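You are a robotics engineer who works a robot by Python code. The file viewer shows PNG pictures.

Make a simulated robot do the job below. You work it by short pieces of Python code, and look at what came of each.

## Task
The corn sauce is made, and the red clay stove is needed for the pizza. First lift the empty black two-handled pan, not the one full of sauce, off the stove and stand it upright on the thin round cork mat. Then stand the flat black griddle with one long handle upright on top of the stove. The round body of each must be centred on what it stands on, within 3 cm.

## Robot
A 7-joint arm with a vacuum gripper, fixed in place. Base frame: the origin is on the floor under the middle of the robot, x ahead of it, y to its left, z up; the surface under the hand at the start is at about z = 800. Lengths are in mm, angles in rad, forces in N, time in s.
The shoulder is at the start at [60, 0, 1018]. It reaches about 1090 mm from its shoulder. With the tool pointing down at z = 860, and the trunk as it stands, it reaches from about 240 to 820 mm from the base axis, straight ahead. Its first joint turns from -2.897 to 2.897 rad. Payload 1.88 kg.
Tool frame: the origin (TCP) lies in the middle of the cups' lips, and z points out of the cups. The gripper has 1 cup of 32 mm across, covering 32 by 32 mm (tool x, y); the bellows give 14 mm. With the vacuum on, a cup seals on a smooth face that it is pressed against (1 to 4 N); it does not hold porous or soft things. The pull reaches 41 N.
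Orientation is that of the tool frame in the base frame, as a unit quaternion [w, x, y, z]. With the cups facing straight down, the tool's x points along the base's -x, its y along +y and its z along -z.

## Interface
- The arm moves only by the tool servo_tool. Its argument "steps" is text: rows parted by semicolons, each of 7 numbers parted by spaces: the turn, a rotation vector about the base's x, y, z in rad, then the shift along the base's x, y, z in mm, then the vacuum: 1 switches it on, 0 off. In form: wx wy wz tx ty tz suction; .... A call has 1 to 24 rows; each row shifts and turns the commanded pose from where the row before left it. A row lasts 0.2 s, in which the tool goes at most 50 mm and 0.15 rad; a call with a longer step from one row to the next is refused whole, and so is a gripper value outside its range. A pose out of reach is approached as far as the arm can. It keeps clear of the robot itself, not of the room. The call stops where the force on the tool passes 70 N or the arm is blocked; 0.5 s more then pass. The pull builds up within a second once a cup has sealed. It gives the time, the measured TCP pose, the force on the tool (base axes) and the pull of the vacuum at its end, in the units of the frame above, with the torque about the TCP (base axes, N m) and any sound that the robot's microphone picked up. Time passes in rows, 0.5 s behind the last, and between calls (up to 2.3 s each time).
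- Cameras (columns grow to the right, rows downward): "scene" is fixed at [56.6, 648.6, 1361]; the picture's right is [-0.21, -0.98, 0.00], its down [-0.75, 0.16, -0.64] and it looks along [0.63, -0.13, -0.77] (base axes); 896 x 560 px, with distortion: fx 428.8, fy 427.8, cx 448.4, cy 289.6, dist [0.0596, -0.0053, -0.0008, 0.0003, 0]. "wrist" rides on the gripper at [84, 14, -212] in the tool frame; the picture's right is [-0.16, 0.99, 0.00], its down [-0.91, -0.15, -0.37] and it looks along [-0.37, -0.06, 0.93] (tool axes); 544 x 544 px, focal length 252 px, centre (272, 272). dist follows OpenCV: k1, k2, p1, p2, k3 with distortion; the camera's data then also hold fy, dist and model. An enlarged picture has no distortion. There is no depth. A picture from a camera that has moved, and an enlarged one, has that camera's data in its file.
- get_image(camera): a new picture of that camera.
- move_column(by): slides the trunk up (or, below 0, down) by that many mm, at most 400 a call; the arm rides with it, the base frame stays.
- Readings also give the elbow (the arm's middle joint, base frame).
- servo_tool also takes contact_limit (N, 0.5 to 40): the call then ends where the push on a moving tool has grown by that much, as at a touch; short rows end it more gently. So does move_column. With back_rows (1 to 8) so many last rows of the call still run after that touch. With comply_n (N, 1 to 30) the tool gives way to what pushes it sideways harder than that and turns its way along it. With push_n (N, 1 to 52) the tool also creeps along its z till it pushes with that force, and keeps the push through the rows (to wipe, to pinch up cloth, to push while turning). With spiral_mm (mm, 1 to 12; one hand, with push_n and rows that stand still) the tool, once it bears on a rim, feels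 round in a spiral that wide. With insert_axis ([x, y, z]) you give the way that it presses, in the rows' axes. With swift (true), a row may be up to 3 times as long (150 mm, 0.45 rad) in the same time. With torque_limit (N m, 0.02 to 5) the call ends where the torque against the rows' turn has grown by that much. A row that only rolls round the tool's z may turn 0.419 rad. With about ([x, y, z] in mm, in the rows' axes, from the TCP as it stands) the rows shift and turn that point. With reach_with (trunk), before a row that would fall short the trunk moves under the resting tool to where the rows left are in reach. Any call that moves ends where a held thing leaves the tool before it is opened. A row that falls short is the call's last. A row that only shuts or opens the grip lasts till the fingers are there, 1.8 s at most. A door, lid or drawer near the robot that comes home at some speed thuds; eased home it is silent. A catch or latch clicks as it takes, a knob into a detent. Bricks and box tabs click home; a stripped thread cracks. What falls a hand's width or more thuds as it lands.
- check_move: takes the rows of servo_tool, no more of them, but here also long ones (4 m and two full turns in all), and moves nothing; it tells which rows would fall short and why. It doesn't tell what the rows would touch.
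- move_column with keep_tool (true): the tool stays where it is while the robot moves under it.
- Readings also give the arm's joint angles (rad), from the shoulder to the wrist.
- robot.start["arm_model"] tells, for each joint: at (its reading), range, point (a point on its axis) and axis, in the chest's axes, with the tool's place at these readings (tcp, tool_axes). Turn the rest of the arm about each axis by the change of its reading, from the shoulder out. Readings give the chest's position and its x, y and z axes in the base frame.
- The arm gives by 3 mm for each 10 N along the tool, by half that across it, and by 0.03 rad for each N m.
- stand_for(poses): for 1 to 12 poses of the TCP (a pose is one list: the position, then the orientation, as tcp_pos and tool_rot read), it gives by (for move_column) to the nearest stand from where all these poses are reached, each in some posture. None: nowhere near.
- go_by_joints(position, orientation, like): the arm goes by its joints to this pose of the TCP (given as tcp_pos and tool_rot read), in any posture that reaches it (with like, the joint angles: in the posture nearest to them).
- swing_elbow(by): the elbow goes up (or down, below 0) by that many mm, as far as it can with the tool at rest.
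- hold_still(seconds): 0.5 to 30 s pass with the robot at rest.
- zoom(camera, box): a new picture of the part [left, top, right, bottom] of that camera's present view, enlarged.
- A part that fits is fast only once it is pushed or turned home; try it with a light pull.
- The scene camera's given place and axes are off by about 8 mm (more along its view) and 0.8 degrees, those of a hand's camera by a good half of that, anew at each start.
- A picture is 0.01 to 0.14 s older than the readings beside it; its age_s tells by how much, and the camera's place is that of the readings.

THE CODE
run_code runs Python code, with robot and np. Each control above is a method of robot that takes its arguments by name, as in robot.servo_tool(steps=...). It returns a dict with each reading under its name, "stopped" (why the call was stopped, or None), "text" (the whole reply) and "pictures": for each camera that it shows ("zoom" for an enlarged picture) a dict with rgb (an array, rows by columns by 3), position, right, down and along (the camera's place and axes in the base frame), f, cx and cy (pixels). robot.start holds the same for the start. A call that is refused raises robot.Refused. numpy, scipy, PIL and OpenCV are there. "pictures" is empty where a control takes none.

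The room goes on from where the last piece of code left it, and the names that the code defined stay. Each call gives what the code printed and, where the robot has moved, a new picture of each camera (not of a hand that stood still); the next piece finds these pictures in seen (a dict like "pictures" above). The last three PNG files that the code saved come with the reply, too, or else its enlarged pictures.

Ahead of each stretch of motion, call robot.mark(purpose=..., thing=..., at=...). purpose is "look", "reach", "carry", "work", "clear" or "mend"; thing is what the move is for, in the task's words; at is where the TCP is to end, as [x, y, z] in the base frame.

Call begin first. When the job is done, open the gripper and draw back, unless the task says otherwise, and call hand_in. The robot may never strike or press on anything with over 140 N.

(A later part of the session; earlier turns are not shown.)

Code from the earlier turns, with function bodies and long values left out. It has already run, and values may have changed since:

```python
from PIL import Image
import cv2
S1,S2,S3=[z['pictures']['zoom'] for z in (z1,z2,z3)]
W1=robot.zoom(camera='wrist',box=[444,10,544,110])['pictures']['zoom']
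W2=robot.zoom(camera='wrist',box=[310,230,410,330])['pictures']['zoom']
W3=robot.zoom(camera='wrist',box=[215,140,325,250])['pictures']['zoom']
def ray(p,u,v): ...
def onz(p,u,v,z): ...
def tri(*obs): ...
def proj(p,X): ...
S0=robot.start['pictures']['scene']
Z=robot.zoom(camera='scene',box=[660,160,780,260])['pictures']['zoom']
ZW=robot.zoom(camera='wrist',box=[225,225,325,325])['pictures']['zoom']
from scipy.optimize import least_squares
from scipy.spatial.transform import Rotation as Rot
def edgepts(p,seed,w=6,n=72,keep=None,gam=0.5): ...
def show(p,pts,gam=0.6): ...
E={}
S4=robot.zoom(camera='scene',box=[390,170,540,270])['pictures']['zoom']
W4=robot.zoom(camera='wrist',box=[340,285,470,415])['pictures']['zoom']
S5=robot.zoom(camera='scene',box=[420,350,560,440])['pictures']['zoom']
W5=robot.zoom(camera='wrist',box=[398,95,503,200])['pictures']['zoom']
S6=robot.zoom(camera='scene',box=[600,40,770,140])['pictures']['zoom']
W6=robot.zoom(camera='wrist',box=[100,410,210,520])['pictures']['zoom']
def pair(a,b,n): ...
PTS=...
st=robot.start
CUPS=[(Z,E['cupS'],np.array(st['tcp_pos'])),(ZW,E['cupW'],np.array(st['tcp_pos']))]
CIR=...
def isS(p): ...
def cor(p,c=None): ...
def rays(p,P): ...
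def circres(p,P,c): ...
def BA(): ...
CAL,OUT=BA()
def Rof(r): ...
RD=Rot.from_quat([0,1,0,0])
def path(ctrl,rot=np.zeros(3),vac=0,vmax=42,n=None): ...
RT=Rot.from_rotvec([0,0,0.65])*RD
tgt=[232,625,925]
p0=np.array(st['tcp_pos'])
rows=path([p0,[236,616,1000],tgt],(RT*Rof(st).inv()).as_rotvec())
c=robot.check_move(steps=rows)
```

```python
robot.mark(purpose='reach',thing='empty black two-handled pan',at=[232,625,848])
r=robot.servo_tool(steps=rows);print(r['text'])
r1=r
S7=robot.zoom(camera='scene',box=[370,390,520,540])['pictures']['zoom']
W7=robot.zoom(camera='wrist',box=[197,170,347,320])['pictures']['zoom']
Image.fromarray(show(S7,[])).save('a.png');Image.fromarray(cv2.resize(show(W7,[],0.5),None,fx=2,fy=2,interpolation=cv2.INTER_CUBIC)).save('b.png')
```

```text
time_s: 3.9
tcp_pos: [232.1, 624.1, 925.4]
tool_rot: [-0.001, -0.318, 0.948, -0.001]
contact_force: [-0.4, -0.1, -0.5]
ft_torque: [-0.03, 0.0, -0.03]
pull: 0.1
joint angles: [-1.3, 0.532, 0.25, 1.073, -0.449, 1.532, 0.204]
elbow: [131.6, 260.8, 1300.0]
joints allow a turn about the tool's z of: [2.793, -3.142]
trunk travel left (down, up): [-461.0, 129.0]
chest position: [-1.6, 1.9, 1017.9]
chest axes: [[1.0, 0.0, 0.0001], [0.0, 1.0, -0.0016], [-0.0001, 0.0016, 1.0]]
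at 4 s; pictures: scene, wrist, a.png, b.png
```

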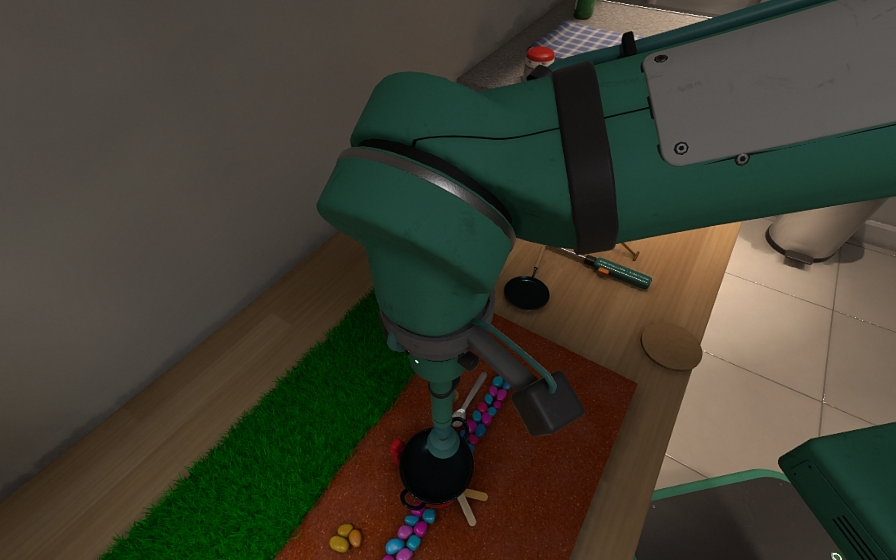

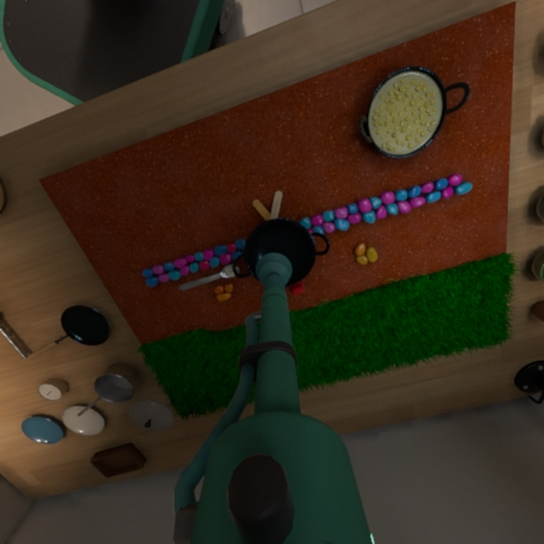

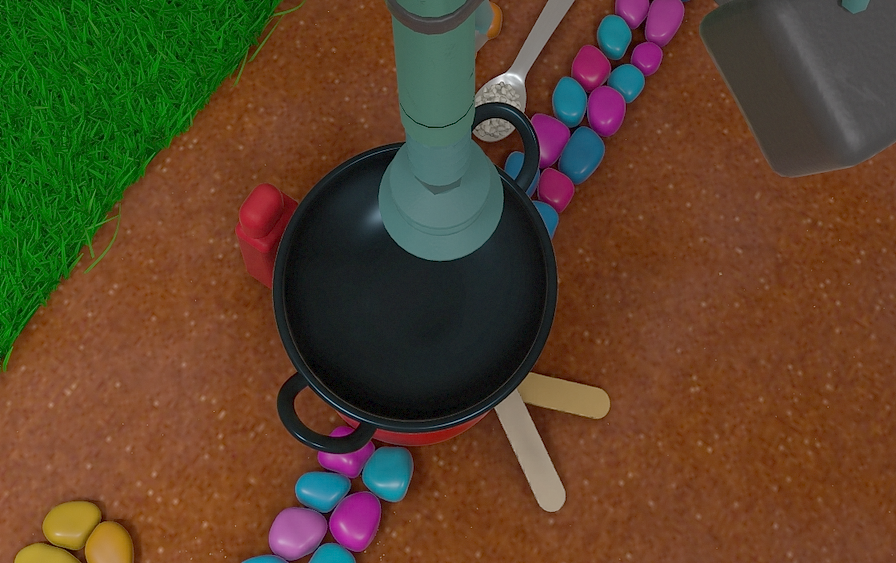

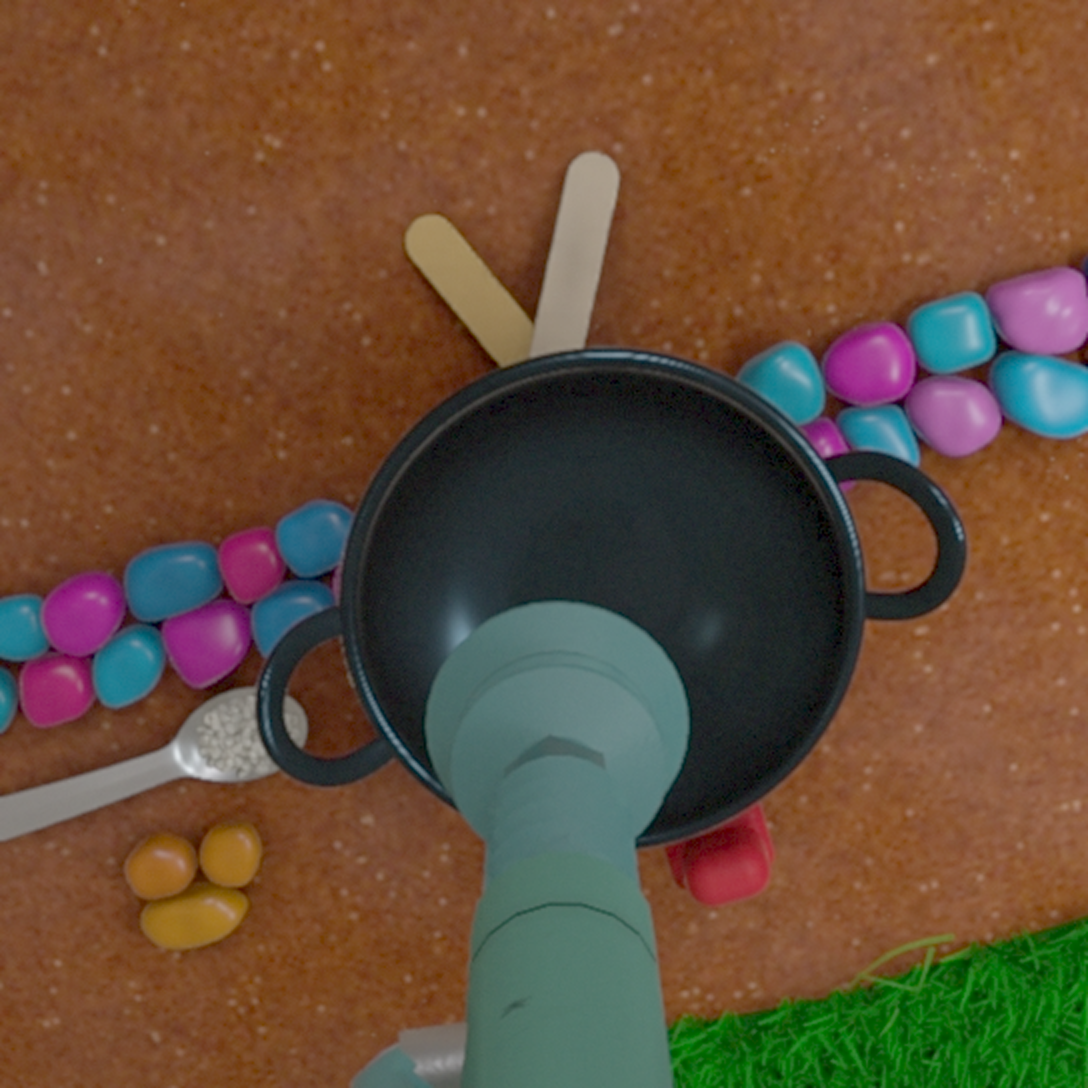

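```python
E['cupS7']=edgepts(S7,[(379,200),(388,170),(396,242),(440,261),(485,243),(503,200),(494,168)],w=4,keep=lambda u,v:v>170)
E['panW7']=edgepts(W7,np.array([(340,605),(400,440),(600,348),(780,407),(866,590),(800,765),(660,844),(420,785)])/2,w=3,keep=lambda u,v:not(215<u<330 and v>350))
CUPS.append((S7,E['cupS7'],np.array(r1['tcp_pos'])))
CIR['pan'][1].append((W7,E['panW7']))
PTS['stick1'].append((W7,298.5,76));PTS['stick2'].append((W7,207,110));PTS['p2'].append((W7,115.5,427.5))
PTS['chim']=[(S1,262,206),(W7,364,436)]
PTS['p5']=[(S1,355,521),(W7,434.5,182)]
W8=robot.zoom(camera='wrist',box=[30,295,170,435])['pictures']['zoom']
W9=robot.zoom(camera='wrist',box=[0,140,100,240])['pictures']['zoom']
W10=robot.zoom(camera='wrist',box=[344,40,544,420])['pictures']['zoom']
Image.fromarray(np.hstack([show(W7,E['panW7']),show(W8,[]),show(W9,[])])).save('a.png')
Image.fromarray(show(W10,[])).save('b.png')
CAL,OUT=BA()
print(proj(cor(W8),np.array([OUT[k][:3] for k in ('wick','knob','gr','hend')])),proj(cor(W9),OUT['corner']))
```

```text
cost 18.43837328896418 cal [-5.4 -7.6  9.5  6.1 -1.3  5.6 -3.9  1.2 -3.5 -3.1  6.2  2.3 16.4]
corner [297.5 338.8 817.4] [0.2, 0.2]
hend [572.7 375.  826.4] [0.4, 0.4]
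hstart [539.1 398.  813.5] [0.4, 0.4]
stick1 [174.4 603.5 821.3] [0.7, 0.3, 0.8]
stick2 [199.3 580.3 820.3] [0.1, 0.3, 0.2]
wick [649.5 408.8 814.6] [0.0, 0.0]
wicktop [651.4 408.  820.9] [0.1, 0.1]
knob [646.3 582.4 819.7] [0.1, 0.1]
pothandle [648.7 472.1 838.1] [0.3, 0.3]
spoon [356.6 539.8 820. ] [0.0, 0.0]
p1 [351.  494.2 822.8] [0.1, 0.1]
p2 [320.4 600.9 823.4] [0.3, 0.2, 0.5]
p3 [303.7 538.1 822.7] [0.1, 0.1]
p4 [329.2 517.  822.9] [0.2, 0.2]
d1 [813.9 -55.1 927.6] [0.1, 0.1]
d2 [794.1 -69.6 929.1] [0.4, 0.4]
d3 [751.1 -26.9 930. ] [0.3, 0.3]
d4 [769.  -10.6 929.3] [0.1, 0.1]
chim [263.5 673.5 866.4] [0.0, 0.0]
p5 [183.9 661.2 821. ] [0.1, 0.1]
mat [350.9 252.7 806.2  41.9] [1.  0.8 1.  0.2]
gr [494.  430.  807.2  37.8] [1.1 1.  1.4 0.2]
pan [232.3 632.8 868.6  41. ] [0.6 0.4 1.6 0.2]
[[ 7.85095517e+01  3.75268871e+02]
 [ 4.55849818e+02  5.07077444e+02]
 [ 2.14565662e+02  1.21606010e+02]
 [-3.93161779e-01  2.42782132e+02]] [[205.57831417 212.58262825]]
at 4 s; pictures: a.png, b.png
```

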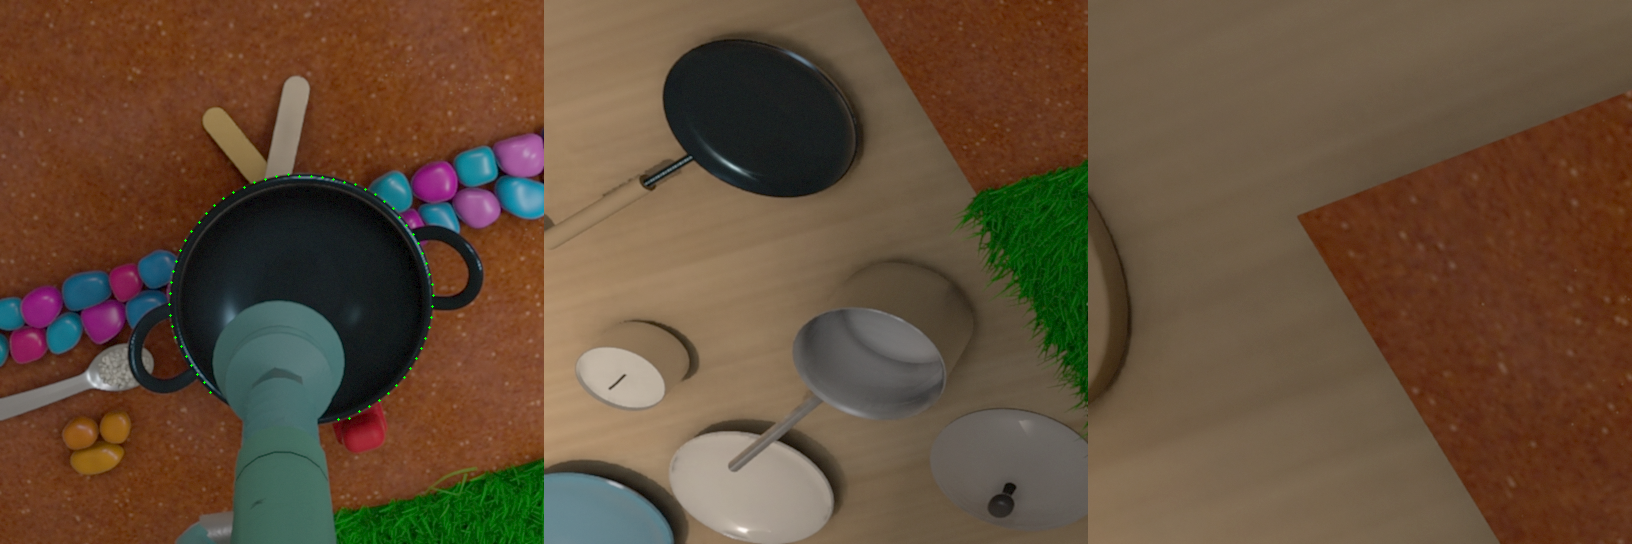

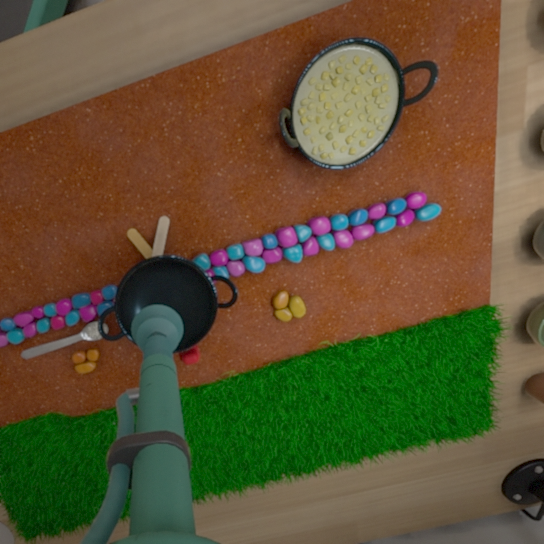

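```python
PTS['wick'].append((W8,81,375));PTS['wicktop'].append((W8,66,389));PTS['knob'].append((W8,457,505));PTS['corner'].append((W9,210,216));PTS['pothandle'].append((W8,189,467))
E['grW8']=edgepts(W8,[(119,95),(140,54),(190,40),(270,68),(313,135),(290,183),(240,196),(155,162)],w=3)
CIR['gr'][1].append((W8,E['grW8']))
CAL,OUT=BA()
W11=robot.zoom(camera='wrist',box=[464,340,544,420])['pictures']['zoom']
Image.fromarray(show(W11,[],0.5)).save('a.png')
print(onz(cor(W11),470,250,805))
```

```text
cost 20.959063383543253 cal [-5.8 -6.8  9.7  7.6 -0.7  5.5 -3.5  1.  -4.  -4.1  4.8  2.8 16.5]
corner [297.8 338.8 817.2] [0.1, 0.4, 0.3]
hend [573.1 374.7 826.4] [0.4, 0.4]
hstart [539.5 397.7 813.5] [0.4, 0.4]
stick1 [174.6 603.4 821.1] [0.7, 0.2, 0.8]
stick2 [199.5 580.3 820.1] [0.1, 0.4, 0.4]
wick [650.1 408.5 814.7] [0.1, 0.1, 0.2]
wicktop [651.8 407.7 821.2] [0.2, 0.1, 0.1]
knob [646.9 582.1 819.6] [0.0, 0.3, 0.3]
pothandle [649.2 471.8 838.1] [0.4, 0.2, 0.1]
spoon [356.9 539.7 819.9] [0.0, 0.0]
p1 [351.2 494.1 822.7] [0.1, 0.1]
p2 [320.7 600.8 823.2] [0.4, 0.1, 0.5]
p3 [304.  538.1 822.6] [0.0, 0.0]
p4 [329.4 516.9 822.8] [0.2, 0.2]
d1 [815.9 -57.2 927.4] [0.1, 0.1]
d2 [796.2 -71.9 928.8] [0.4, 0.4]
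d3 [752.8 -28.8 929.7] [0.3, 0.3]
d4 [770.6 -12.3 929.2] [0.1, 0.1]
chim [263.5 673.4 866.7] [0.1, 0.1]
p5 [183.9 661.1 821.5] [0.1, 0.1]
mat [351.  252.5 806.2  41.9] [0.9 0.5 1.  0.2]
gr [494.4 429.8 807.1  37.7] [1.  0.5 1.  0.2]
pan [232.4 632.8 868.6  41. ] [0.6 0.3 1.2 0.2]
[ 243.68613952 1140.0135529   805.        ]
at 4 s; pictures: a.png
```

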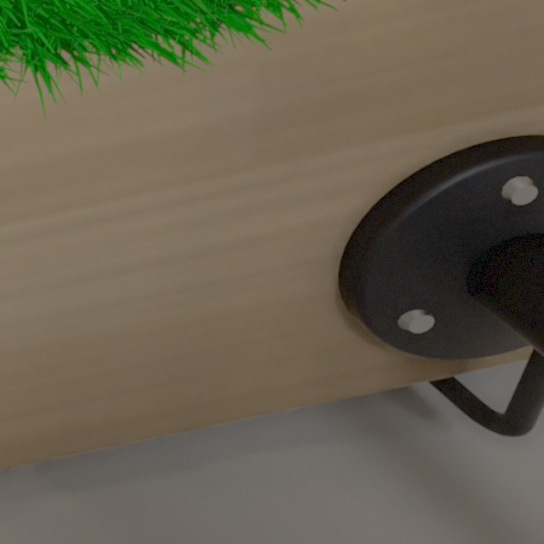

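```python
P=np.array([(1086,410),(1020,445),(970,505),(942,600),(960,675),(1010,712)])/2
s=least_squares(lambda x:circres(cor(W1),P,[232.4,632.8,x[0],x[1]]),[848,17]);print(s.x,s.fun.round(1))
```

```text
[852.88910569  13.51735675] [-0.5 -0.3 -0.3 -0.4  0.2  1.3]
at 4 s; pictures: none, as the robot has not moved
```

```python
robot.mark(purpose='reach',thing='empty black two-handled pan',at=[232.4,632.8,846])
p=np.array(r['tcp_pos'])
r=robot.servo_tool(steps=path([p,[232.4,632.8,895],[232.4,632.8,862]],n=5));print(r['tcp_pos'],r['contact_force'])
r=robot.servo_tool(steps='; '.join(['0 0 0 0 0 -2.5 1']*13),contact_limit=2.5);print(r['text'])
r2=r
S8=robot.zoom(camera='scene',box=[370,390,520,540])['pictures']['zoom']
W12=robot.zoom(camera='wrist',box=[197,190,347,340])['pictures']['zoom']
```

```text
[230.8, 634.1, 861.0] [0.9, -0.2, -0.2]
time_s: 6.9
tcp_pos: [231.8, 632.8, 852.1]
tool_rot: [0.001, -0.318, 0.948, 0.002]
contact_force: [0.0, -0.2, -0.4]
ft_torque: [0.0, -0.04, 0.03]
pull: 41.0
joint angles: [-1.306, 0.581, 0.318, 1.084, -0.386, 1.365, 0.272]
elbow: [134.3, 279.2, 1276.1]
joints allow a turn about the tool's z of: [2.793, -3.142]
trunk travel left (down, up): [-461.0, 129.0]
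chest position: [-0.5, -0.3, 1018.1]
chest axes: [[1.0, 0.0, 0.0004], [0.0, 1.0, -0.0007], [-0.0004, 0.0007, 1.0]]
stopped in row 6: the force on the tool changed by as much as was asked; the commanded pose now lies on the row's line, as far along as the tool got
at 7 s; pictures: scene, wrist, 029_zoom.png, 030_zoom.png
```

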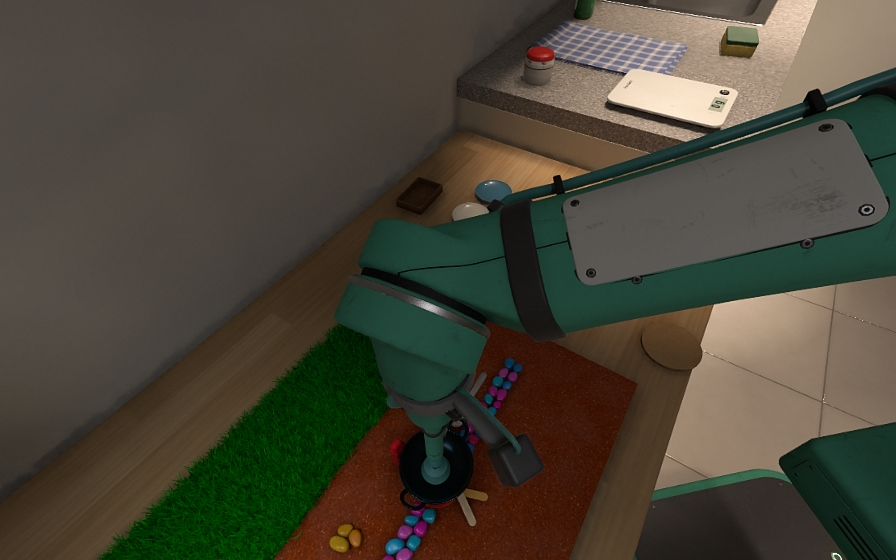

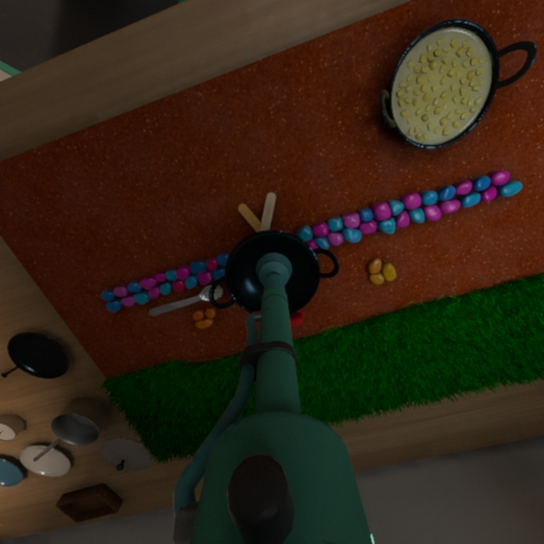

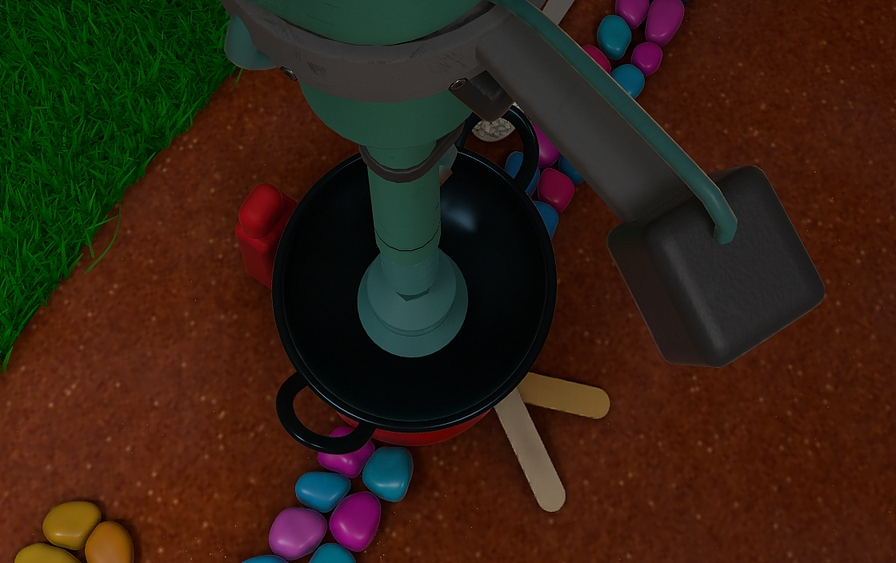

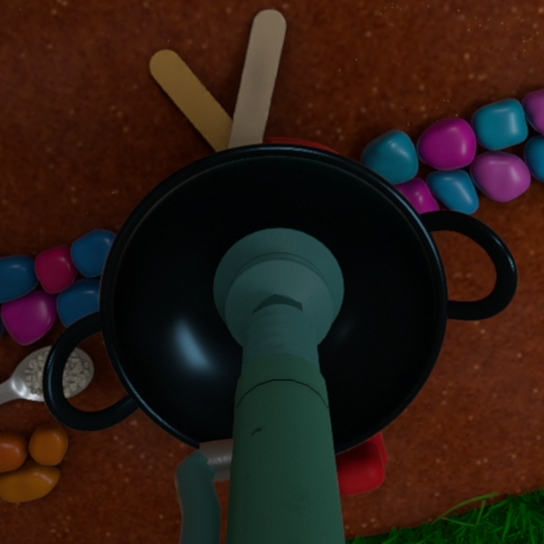

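```python
robot.mark(purpose='carry',thing='empty black two-handled pan',at=[351,253,810])
p=np.array(r['tcp_pos'])
rows=path([p,p+[0,0,25],[p[0],p[1],925],[351,253,905],[351,253,828]],vac=1,vmax=36)
r=robot.servo_tool(steps=rows);print(r['text'])
r3=r
S9=robot.zoom(camera='scene',box=[370,400,510,540])['pictures']['zoom']
S10=robot.zoom(camera='scene',box=[620,280,740,400])['pictures']['zoom']
W13=robot.zoom(camera='wrist',box=[197,190,347,340])['pictures']['zoom']
Image.fromarray(show(S9,[])).save('a.png');pair(S10,W13,'b.png')
```

```text
time_s: 11.4
tcp_pos: [351.2, 253.8, 828.3]
tool_rot: [-0.001, -0.318, 0.948, -0.002]
contact_force: [0.5, 0.2, -0.5]
ft_torque: [-0.01, -0.01, 0.0]
pull: 40.7
joint angles: [-0.719, -0.157, 0.595, 1.92, -0.248, 0.918, -0.168]
elbow: [127.2, 59.0, 1377.6]
joints allow a turn about the tool's z of: [3.142, -2.793]
trunk travel left (down, up): [-461.0, 129.0]
chest position: [-0.6, -0.5, 1018.2]
chest axes: [[1.0, 0.0, 0.0005], [0.0, 1.0, -0.0005], [-0.0005, 0.0005, 1.0]]
at 11 s; pictures: scene, wrist, a.png, b.png
```

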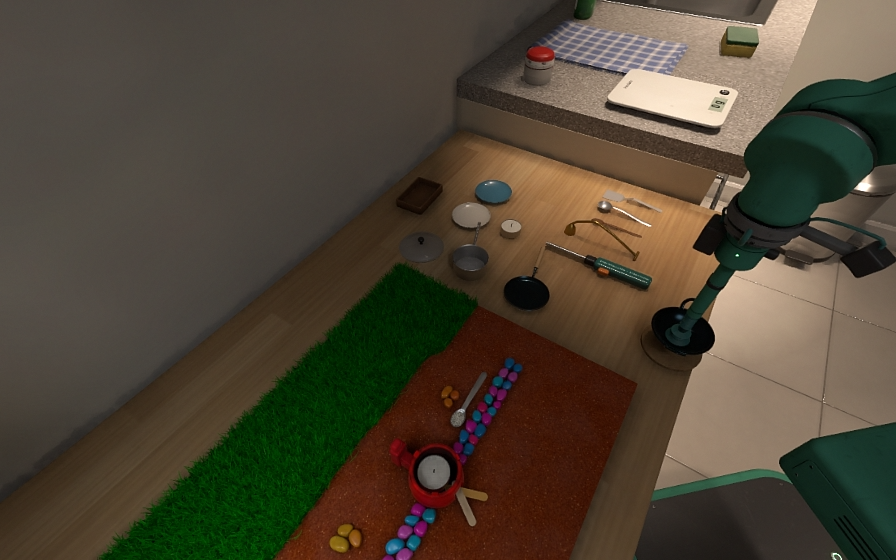

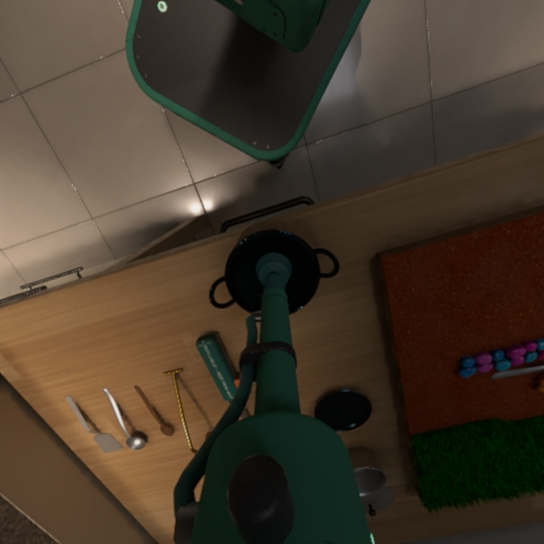

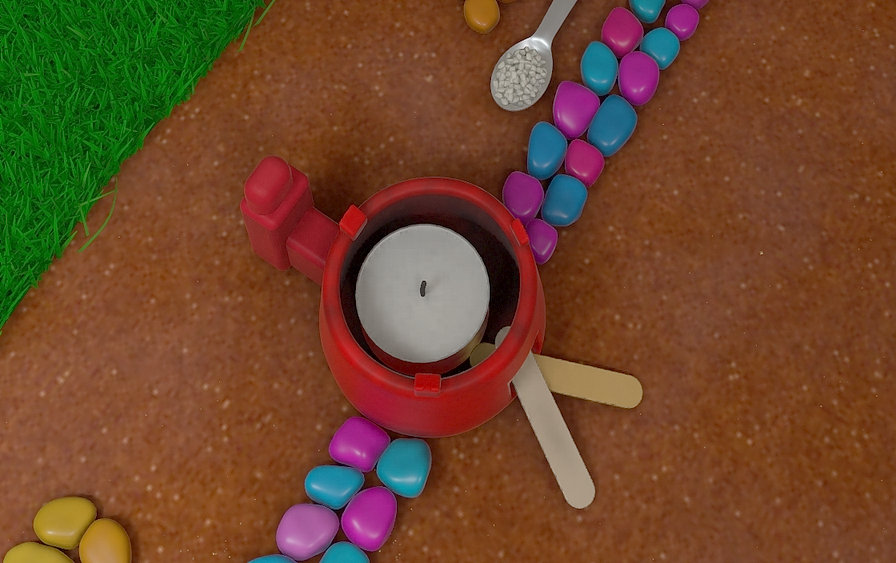

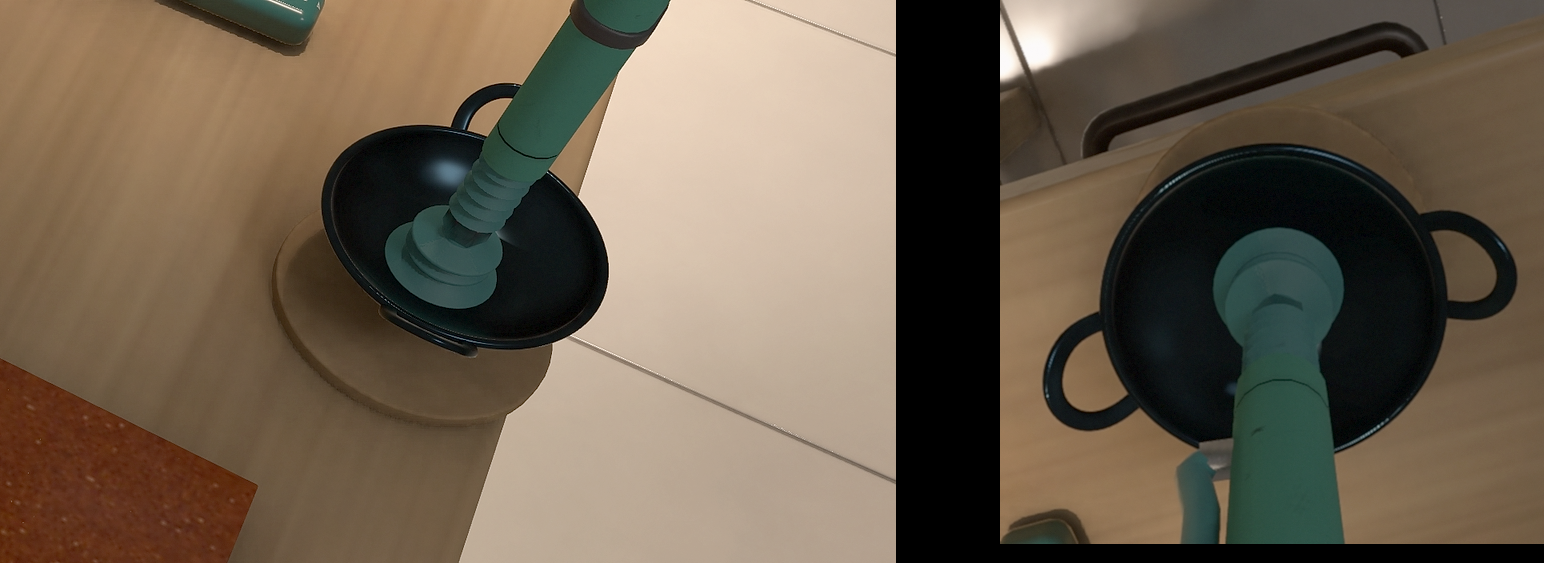

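```python
robot.mark(purpose='carry',thing='empty black two-handled pan',at=[351,253,809])
r=robot.servo_tool(steps='0 0 0 0 -0.3 -5 1; 0 0 0 0 -0.3 -5 1; 0 0 0 0 0 -3 1; '+'; '.join(['0 0 0 0 0 -2 1']*11),contact_limit=2.5);print(r['text'])
r4=r
S11=robot.zoom(camera='scene',box=[620,280,740,400])['pictures']['zoom']
W14=robot.zoom(camera='wrist',box=[300,380,400,480])['pictures']['zoom']
pair(S11,W14,'b.png')
print(proj(cor(W14),OUT['gr'][:3]))
```

```text
time_s: 13.6
tcp_pos: [351.9, 254.8, 809.7]
tool_rot: [-0.001, -0.318, 0.948, -0.001]
contact_force: [-1.3, 0.5, -0.8]
ft_torque: [-0.04, -0.01, 0.0]
pull: 40.6
joint angles: [-0.719, -0.136, 0.623, 1.918, -0.23, 0.862, -0.152]
elbow: [135.5, 64.4, 1370.4]
joints allow a turn about the tool's z of: [3.142, -2.793]
trunk travel left (down, up): [-461.0, 129.0]
chest position: [-0.6, -0.6, 1018.1]
chest axes: [[1.0, 0.0, 0.0005], [0.0, 1.0, -0.0004], [-0.0005, 0.0004, 1.0]]
stopped in row 8: the force on the tool changed by as much as was asked; the commanded pose now lies on the row's line, as far along as the tool got
[[250.53160757 242.68165328]]
at 14 s; pictures: scene, wrist, b.png
```

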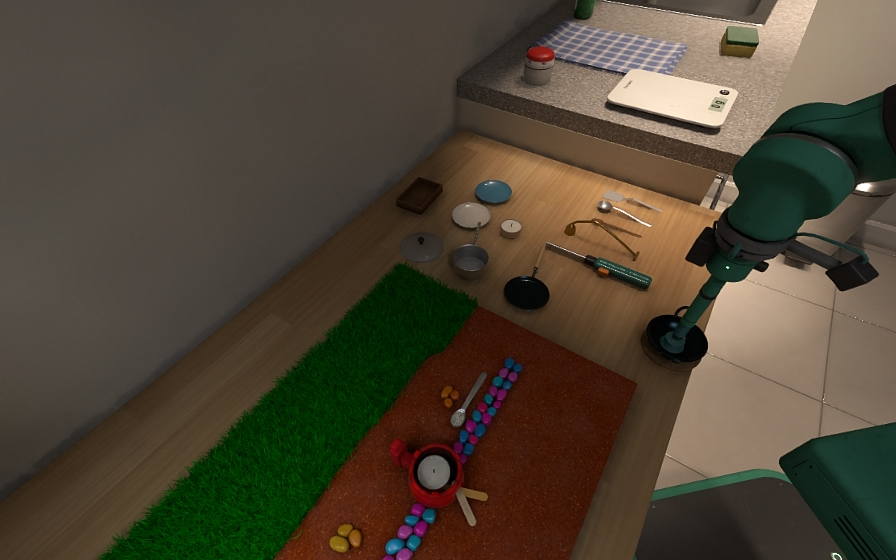

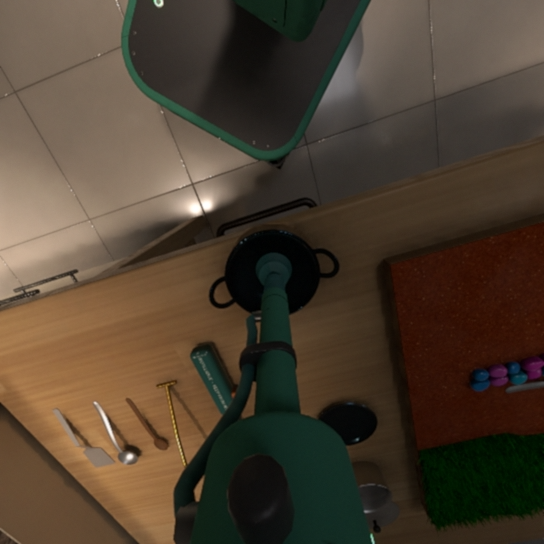

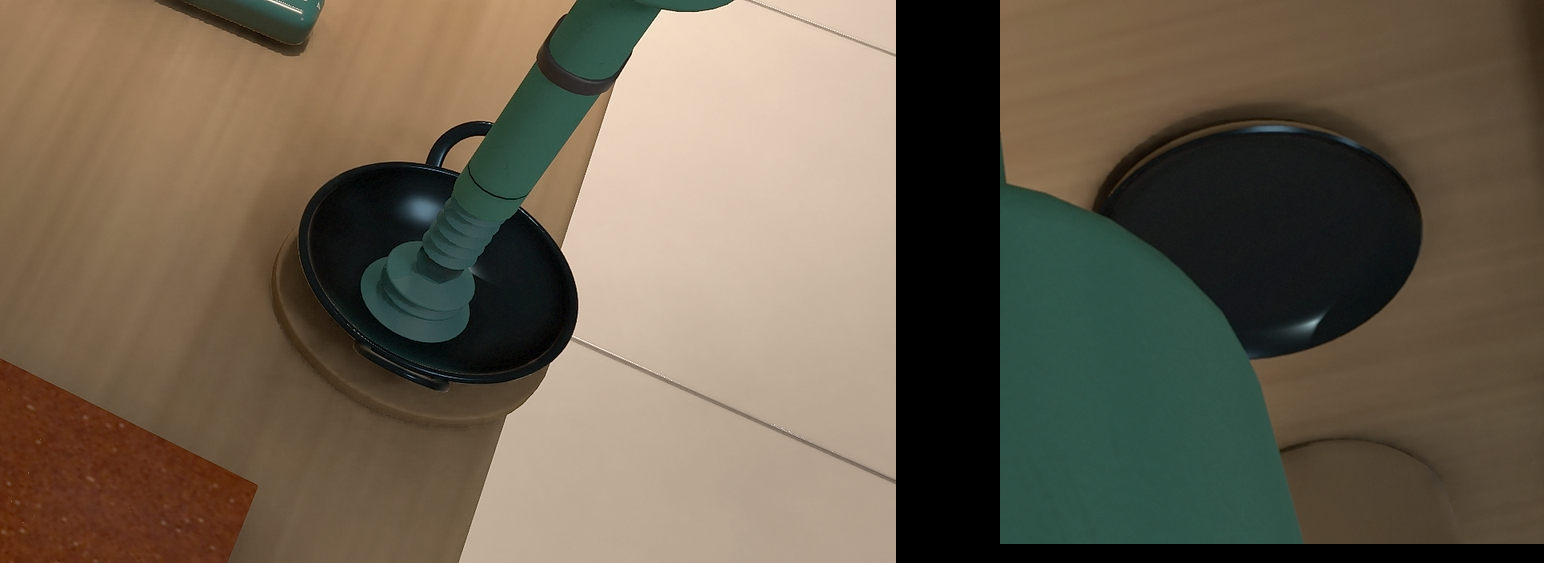

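```python
robot.mark(purpose='clear',thing='empty black two-handled pan',at=[352,255,850])
r=robot.servo_tool(steps='0 0 0 0 0 0 0; 0 0 0 0 0 0 0; 0 0 0 0 0 0 0; 0 0 0 0 0 3 0; 0 0 0 0 0 9 0; 0 0 0 0 0 14 0; 0 0 0 0 0 14 0');print(r['tcp_pos'],r['pull'],r['stopped'])
assert r['pull']<2
robot.mark(purpose='reach',thing='flat black griddle',at=[494.4,429.8,802])
p=np.array(r['tcp_pos'])
r=robot.servo_tool(steps=path([p,p+[10,12,35],[494.4,429.8,880],[494.4,429.8,822]],np.array([0,0,0.5]),vmax=36));print(r['text'])
r5=r
S12=robot.zoom(camera='scene',box=[620,280,740,400])['pictures']['zoom']
S13=robot.zoom(camera='scene',box=[470,220,590,340])['pictures']['zoom']
W15=robot.zoom(camera='wrist',box=[197,190,347,340])['pictures']['zoom']
Image.fromarray(show(S12,[])).save('a.png');pair(S13,W15,'b.png')
```

```text
[351.2, 253.2, 847.6] 0.0 None
time_s: 19.1
tcp_pos: [494.0, 430.2, 822.7]
tool_rot: [0.002, -0.544, 0.839, -0.002]
contact_force: [-0.1, -0.3, -0.7]
ft_torque: [0.04, 0.01, -0.03]
pull: 0.1
joint angles: [-0.782, 0.463, 0.387, 1.276, -0.332, 1.19, -0.693]
elbow: [247.2, 183.7, 1297.0]
joints allow a turn about the tool's z of: [3.665, -2.269]
trunk travel left (down, up): [-461.0, 129.0]
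chest position: [0.2, 2.0, 1018.7]
chest axes: [[1.0, 0.0, -0.0004], [0.0, 1.0, -0.0012], [0.0004, 0.0012, 1.0]]
at 19 s; pictures: scene, wrist, a.png, b.png
```

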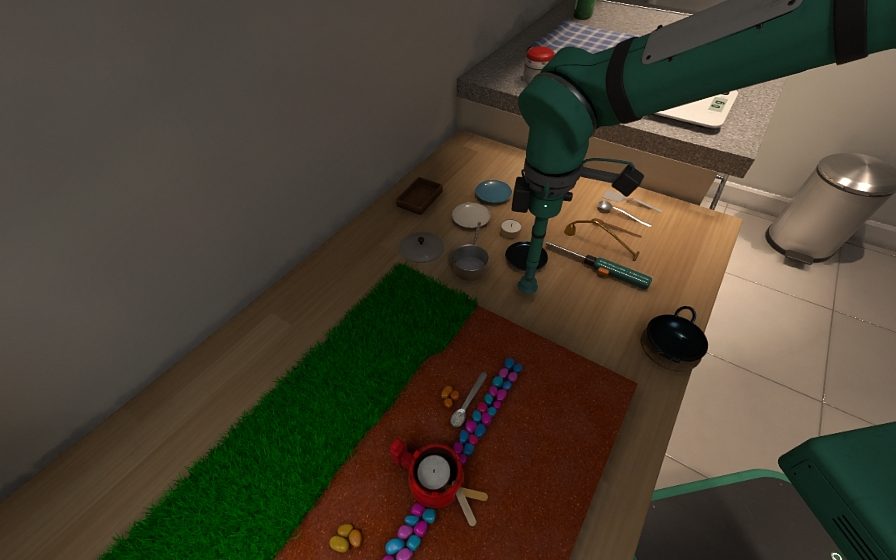

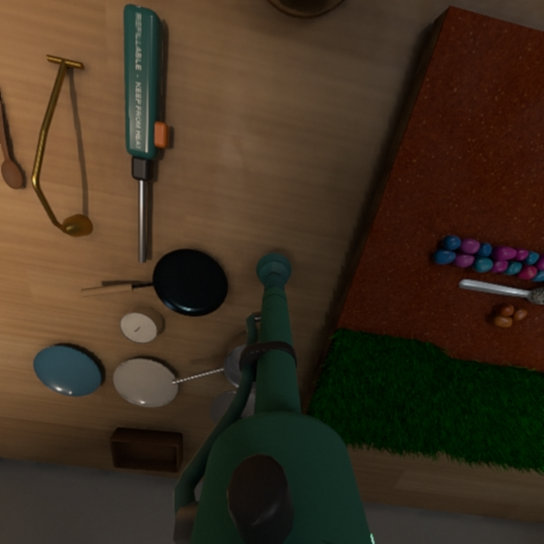

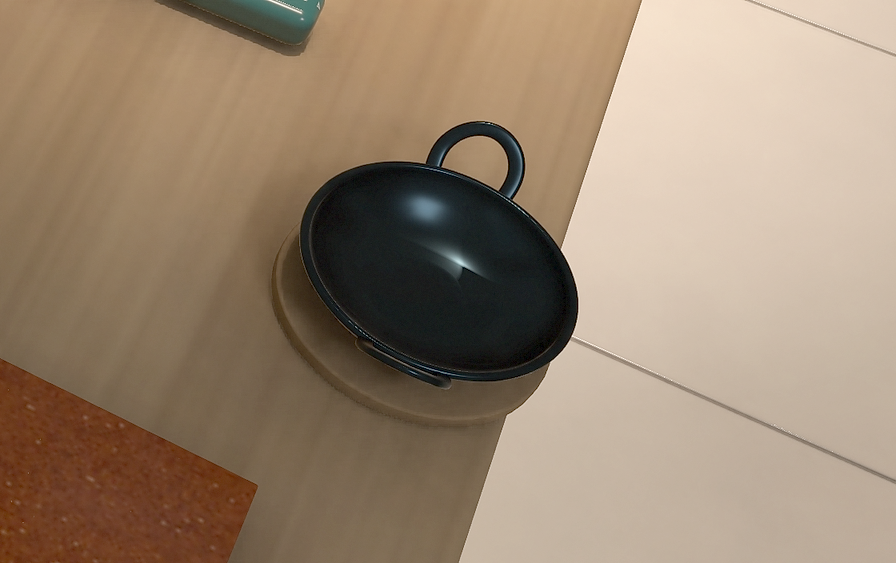

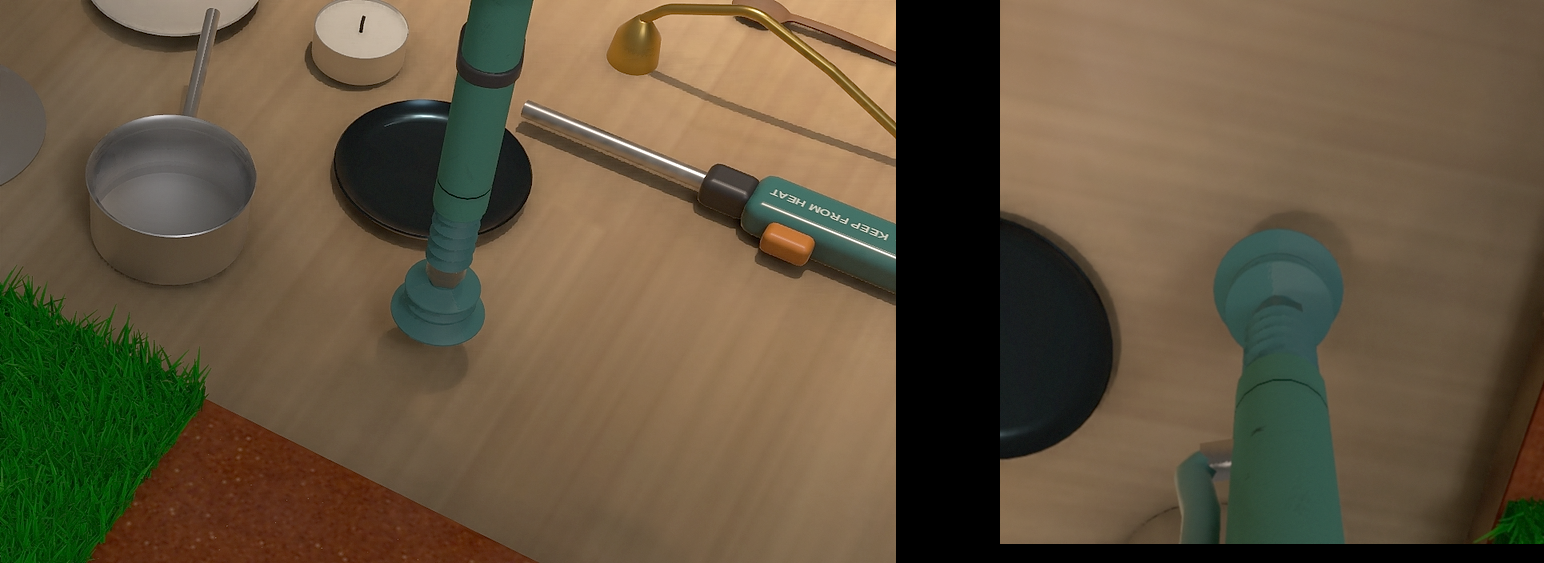

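```python
S14=robot.zoom(camera='scene',box=[470,190,590,310])['pictures']['zoom']
W16=robot.zoom(camera='wrist',box=[70,200,240,370])['pictures']['zoom']
S15=robot.zoom(camera='scene',box=[470,220,590,340])['pictures']['zoom']
pair(S14,W16,'b.png')
sd=[(335,165),(360,117),(420,99),(518,143),(532,180),(505,220),(400,233),(350,203)]
kp=lambda u,v: u<425 or (u>520) or (u>492 and v>200)
for p in (S13,S15):
    e=edgepts(p,sd,w=4,keep=kp)
    s=least_squares(lambda x:circres(cor(p),e,[x[0],x[1],807.1,x[2]]),[570,400,37],loss='soft_l1');print(s.x.round(1))
a=robot.get_image(camera='scene')['pictures']['scene']
d=np.abs(a['rgb'].astype(int)-S0['rgb'].astype(int)).max(2)
Image.fromarray(np.clip(d*4,0,255).astype(np.uint8)).save('a.png')
```

```text
[577.3 401.6  37.8]
[577.3 401.6  37.8]
at 19 s; pictures: b.png, a.png
```

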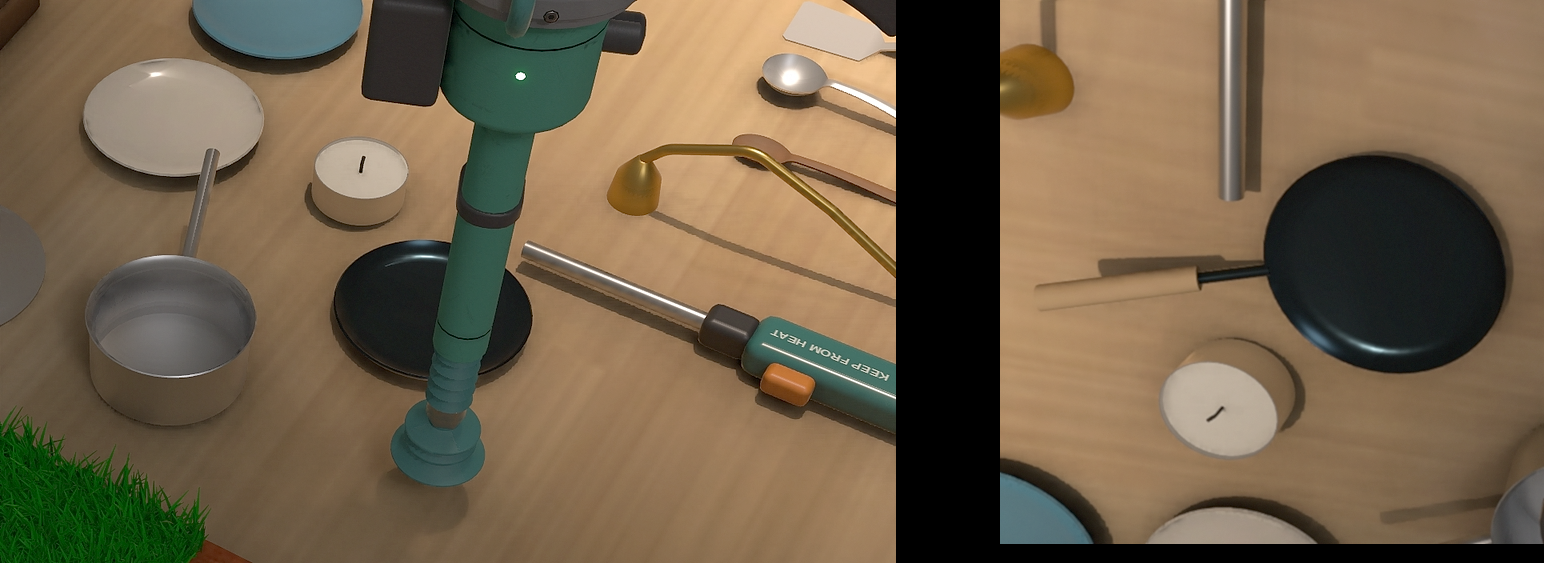

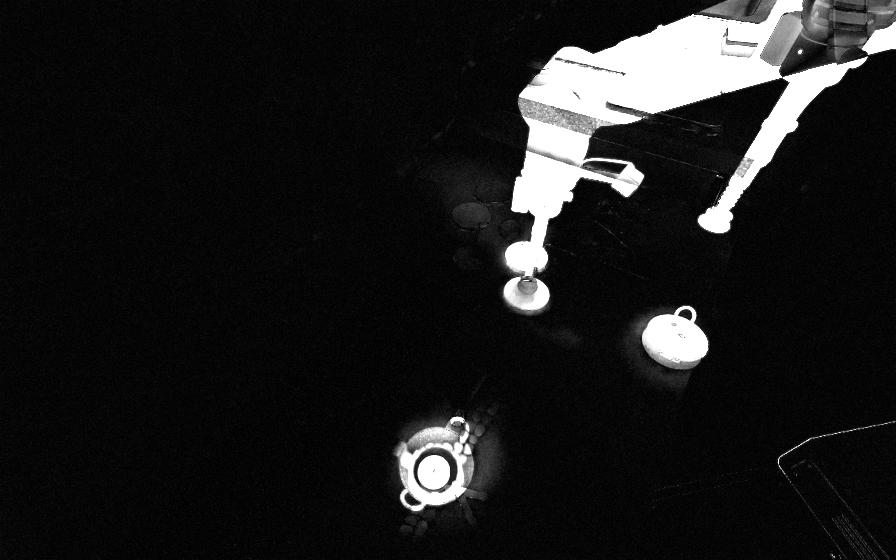

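```python
e=edgepts(W16,[(264,250),(295,183),(370,155),(465,193),(506,275),(478,345),(400,373),(305,335)],w=4)
s=least_squares(lambda x:circres(cor(W16),e,[x[0],x[1],807.1,x[2]]),[570,400,37],loss='soft_l1');g=s.x;print(g.round(1))
h1=onz(cor(W16),37,298,826.4);h0=onz(cor(W16),198,278,813.5)
for h in (h0,h1): print(h.round(1),np.degrees(np.arctan2(h[1]-g[1],h[0]-g[0])),np.hypot(*(h[:2]-g[:2])))
for z in (850,853,856):
    L=np.array([onz(cor(S9),u,v,z) for u,v in [(352.5,217),(520,230),(427.5,382)]]);c=L.mean(0)
    print(z,c.round(1),np.degrees(np.arctan2(L[:,1]-c[1],L[:,0]-c[0])).round(0),np.linalg.norm(L-c,axis=1).round(1))
for z in (855,860,865): print('chimney edge',[ (q:=onz(cor(S9),u,v,z)).round(1) for u,v in [(308,178),(278,228)]])
print(robot.check_move(steps='0 0 0 83 -28 0 0; 0 0 0 0 0 -22 0; 0 0 0 0 0 110 1; 0 0 -0.8 -345 231 0 1; 0 0 0 0 0 -60 1')['text'])
```

```text
[577.9 401.1  37.9]
[624.2 369.7 813.5] -34.20320732474091 55.883615765175705
[658.2 347.4 826.4] -33.80561994642651 96.62131500428363
850 [234.1 632.8 850. ] [ 44. -75. 166.] [28.2 27.2 28.2]
853 [233.2 632.9 853. ] [ 44. -75. 166.] [28.1 27.1 28. ]
856 [232.2 633.  856. ] [ 44. -75. 166.] [27.9 26.9 27.8]
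chimney edge [array([266.4, 662.9, 855. ]), array([254.1, 673.2, 855. ])]
chimney edge [array([264.4, 662.8, 860. ]), array([252.3, 673. , 860. ])]
chimney edge [array([262.5, 662.7, 865. ]), array([250.4, 672.8, 865. ])]
every row is in reach
at 19 s; pictures: scene, wrist
```

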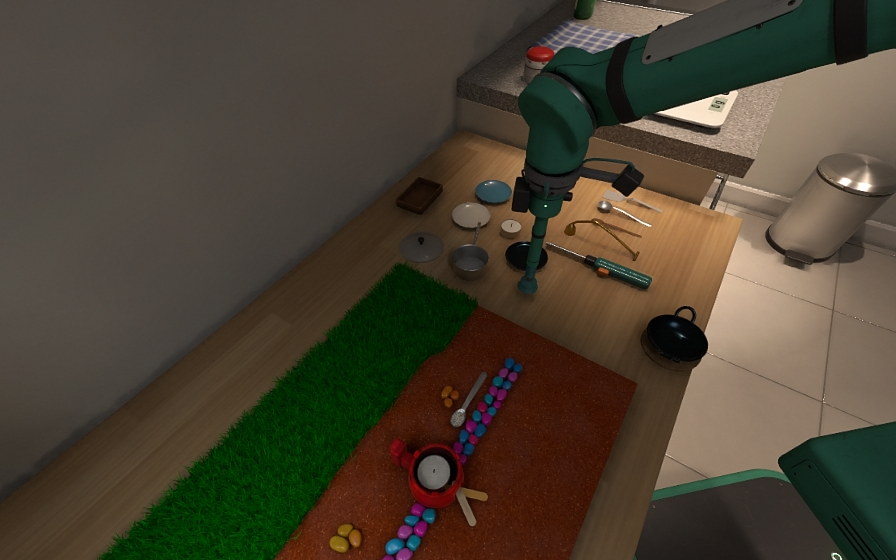

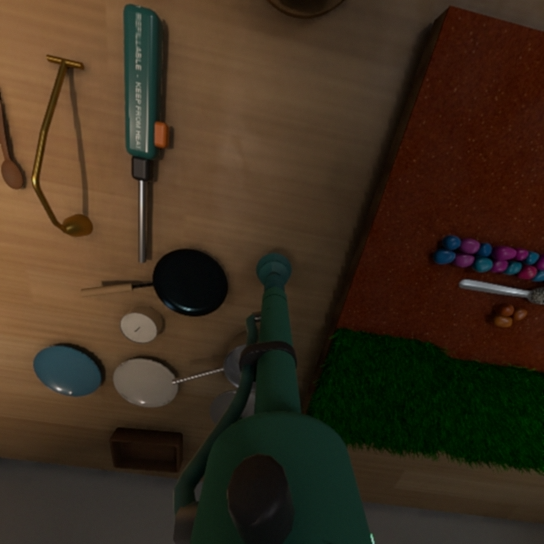

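```python
robot.mark(purpose='reach',thing='flat black griddle',at=[578,401,802])
p=np.array(r['tcp_pos'])
r=robot.servo_tool(steps=path([p,[560,407,838],[578,401,818]],n=6));print(r['tcp_pos'],r['contact_force'],r['stopped'])
W17=robot.zoom(camera='wrist',box=[197,190,347,340])['pictures']['zoom']
a=np.radians(np.arange(150,330,20));P=proj(cor(W17),np.c_[577.7+31*np.cos(a),401.3+31*np.sin(a),0*a+805]).astype(int)
val=W17['rgb'][P[:,1],P[:,0],0];print(val)
if (val<45).sum()>=len(val)-1:
    r=robot.servo_tool(steps='0 0 0 0 0 -4 1; 0 0 0 0 0 -4 1; '+'; '.join(['0 0 0 0 0 -2 1']*9),contact_limit=2.5);print(r['text'])
r6=r
S16=robot.zoom(camera='scene',box=[470,190,590,310])['pictures']['zoom']
W18=robot.zoom(camera='wrist',box=[140,170,340,370])['pictures']['zoom']
pair(S16,W18,'b.png')
```

```text
[579.0, 400.7, 817.2] [0.4, -0.2, -0.1] None
[3 6 6 5 6 5 6 5 5]
time_s: 22.9
tcp_pos: [578.8, 399.7, 801.9]
tool_rot: [0.001, -0.544, 0.839, -0.001]
contact_force: [-0.6, -0.6, 0.6]
ft_torque: [0.0, 0.06, -0.02]
pull: 40.6
joint angles: [-0.658, 0.628, 0.33, 1.121, -0.349, 1.248, -0.836]
elbow: [296.4, 183.0, 1261.8]
joints allow a turn about the tool's z of: [3.84, -2.094]
trunk travel left (down, up): [-461.0, 129.0]
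chest position: [-1.0, 0.0, 1016.6]
chest axes: [[1.0, 0.0, 0.0007], [0.0, 1.0, -0.0003], [-0.0007, 0.0003, 1.0]]
stopped in row 8: the force on the tool changed by as much as was asked; the commanded pose now lies on the row's line, as far along as the tool got
at 23 s; pictures: scene, wrist, b.png
```

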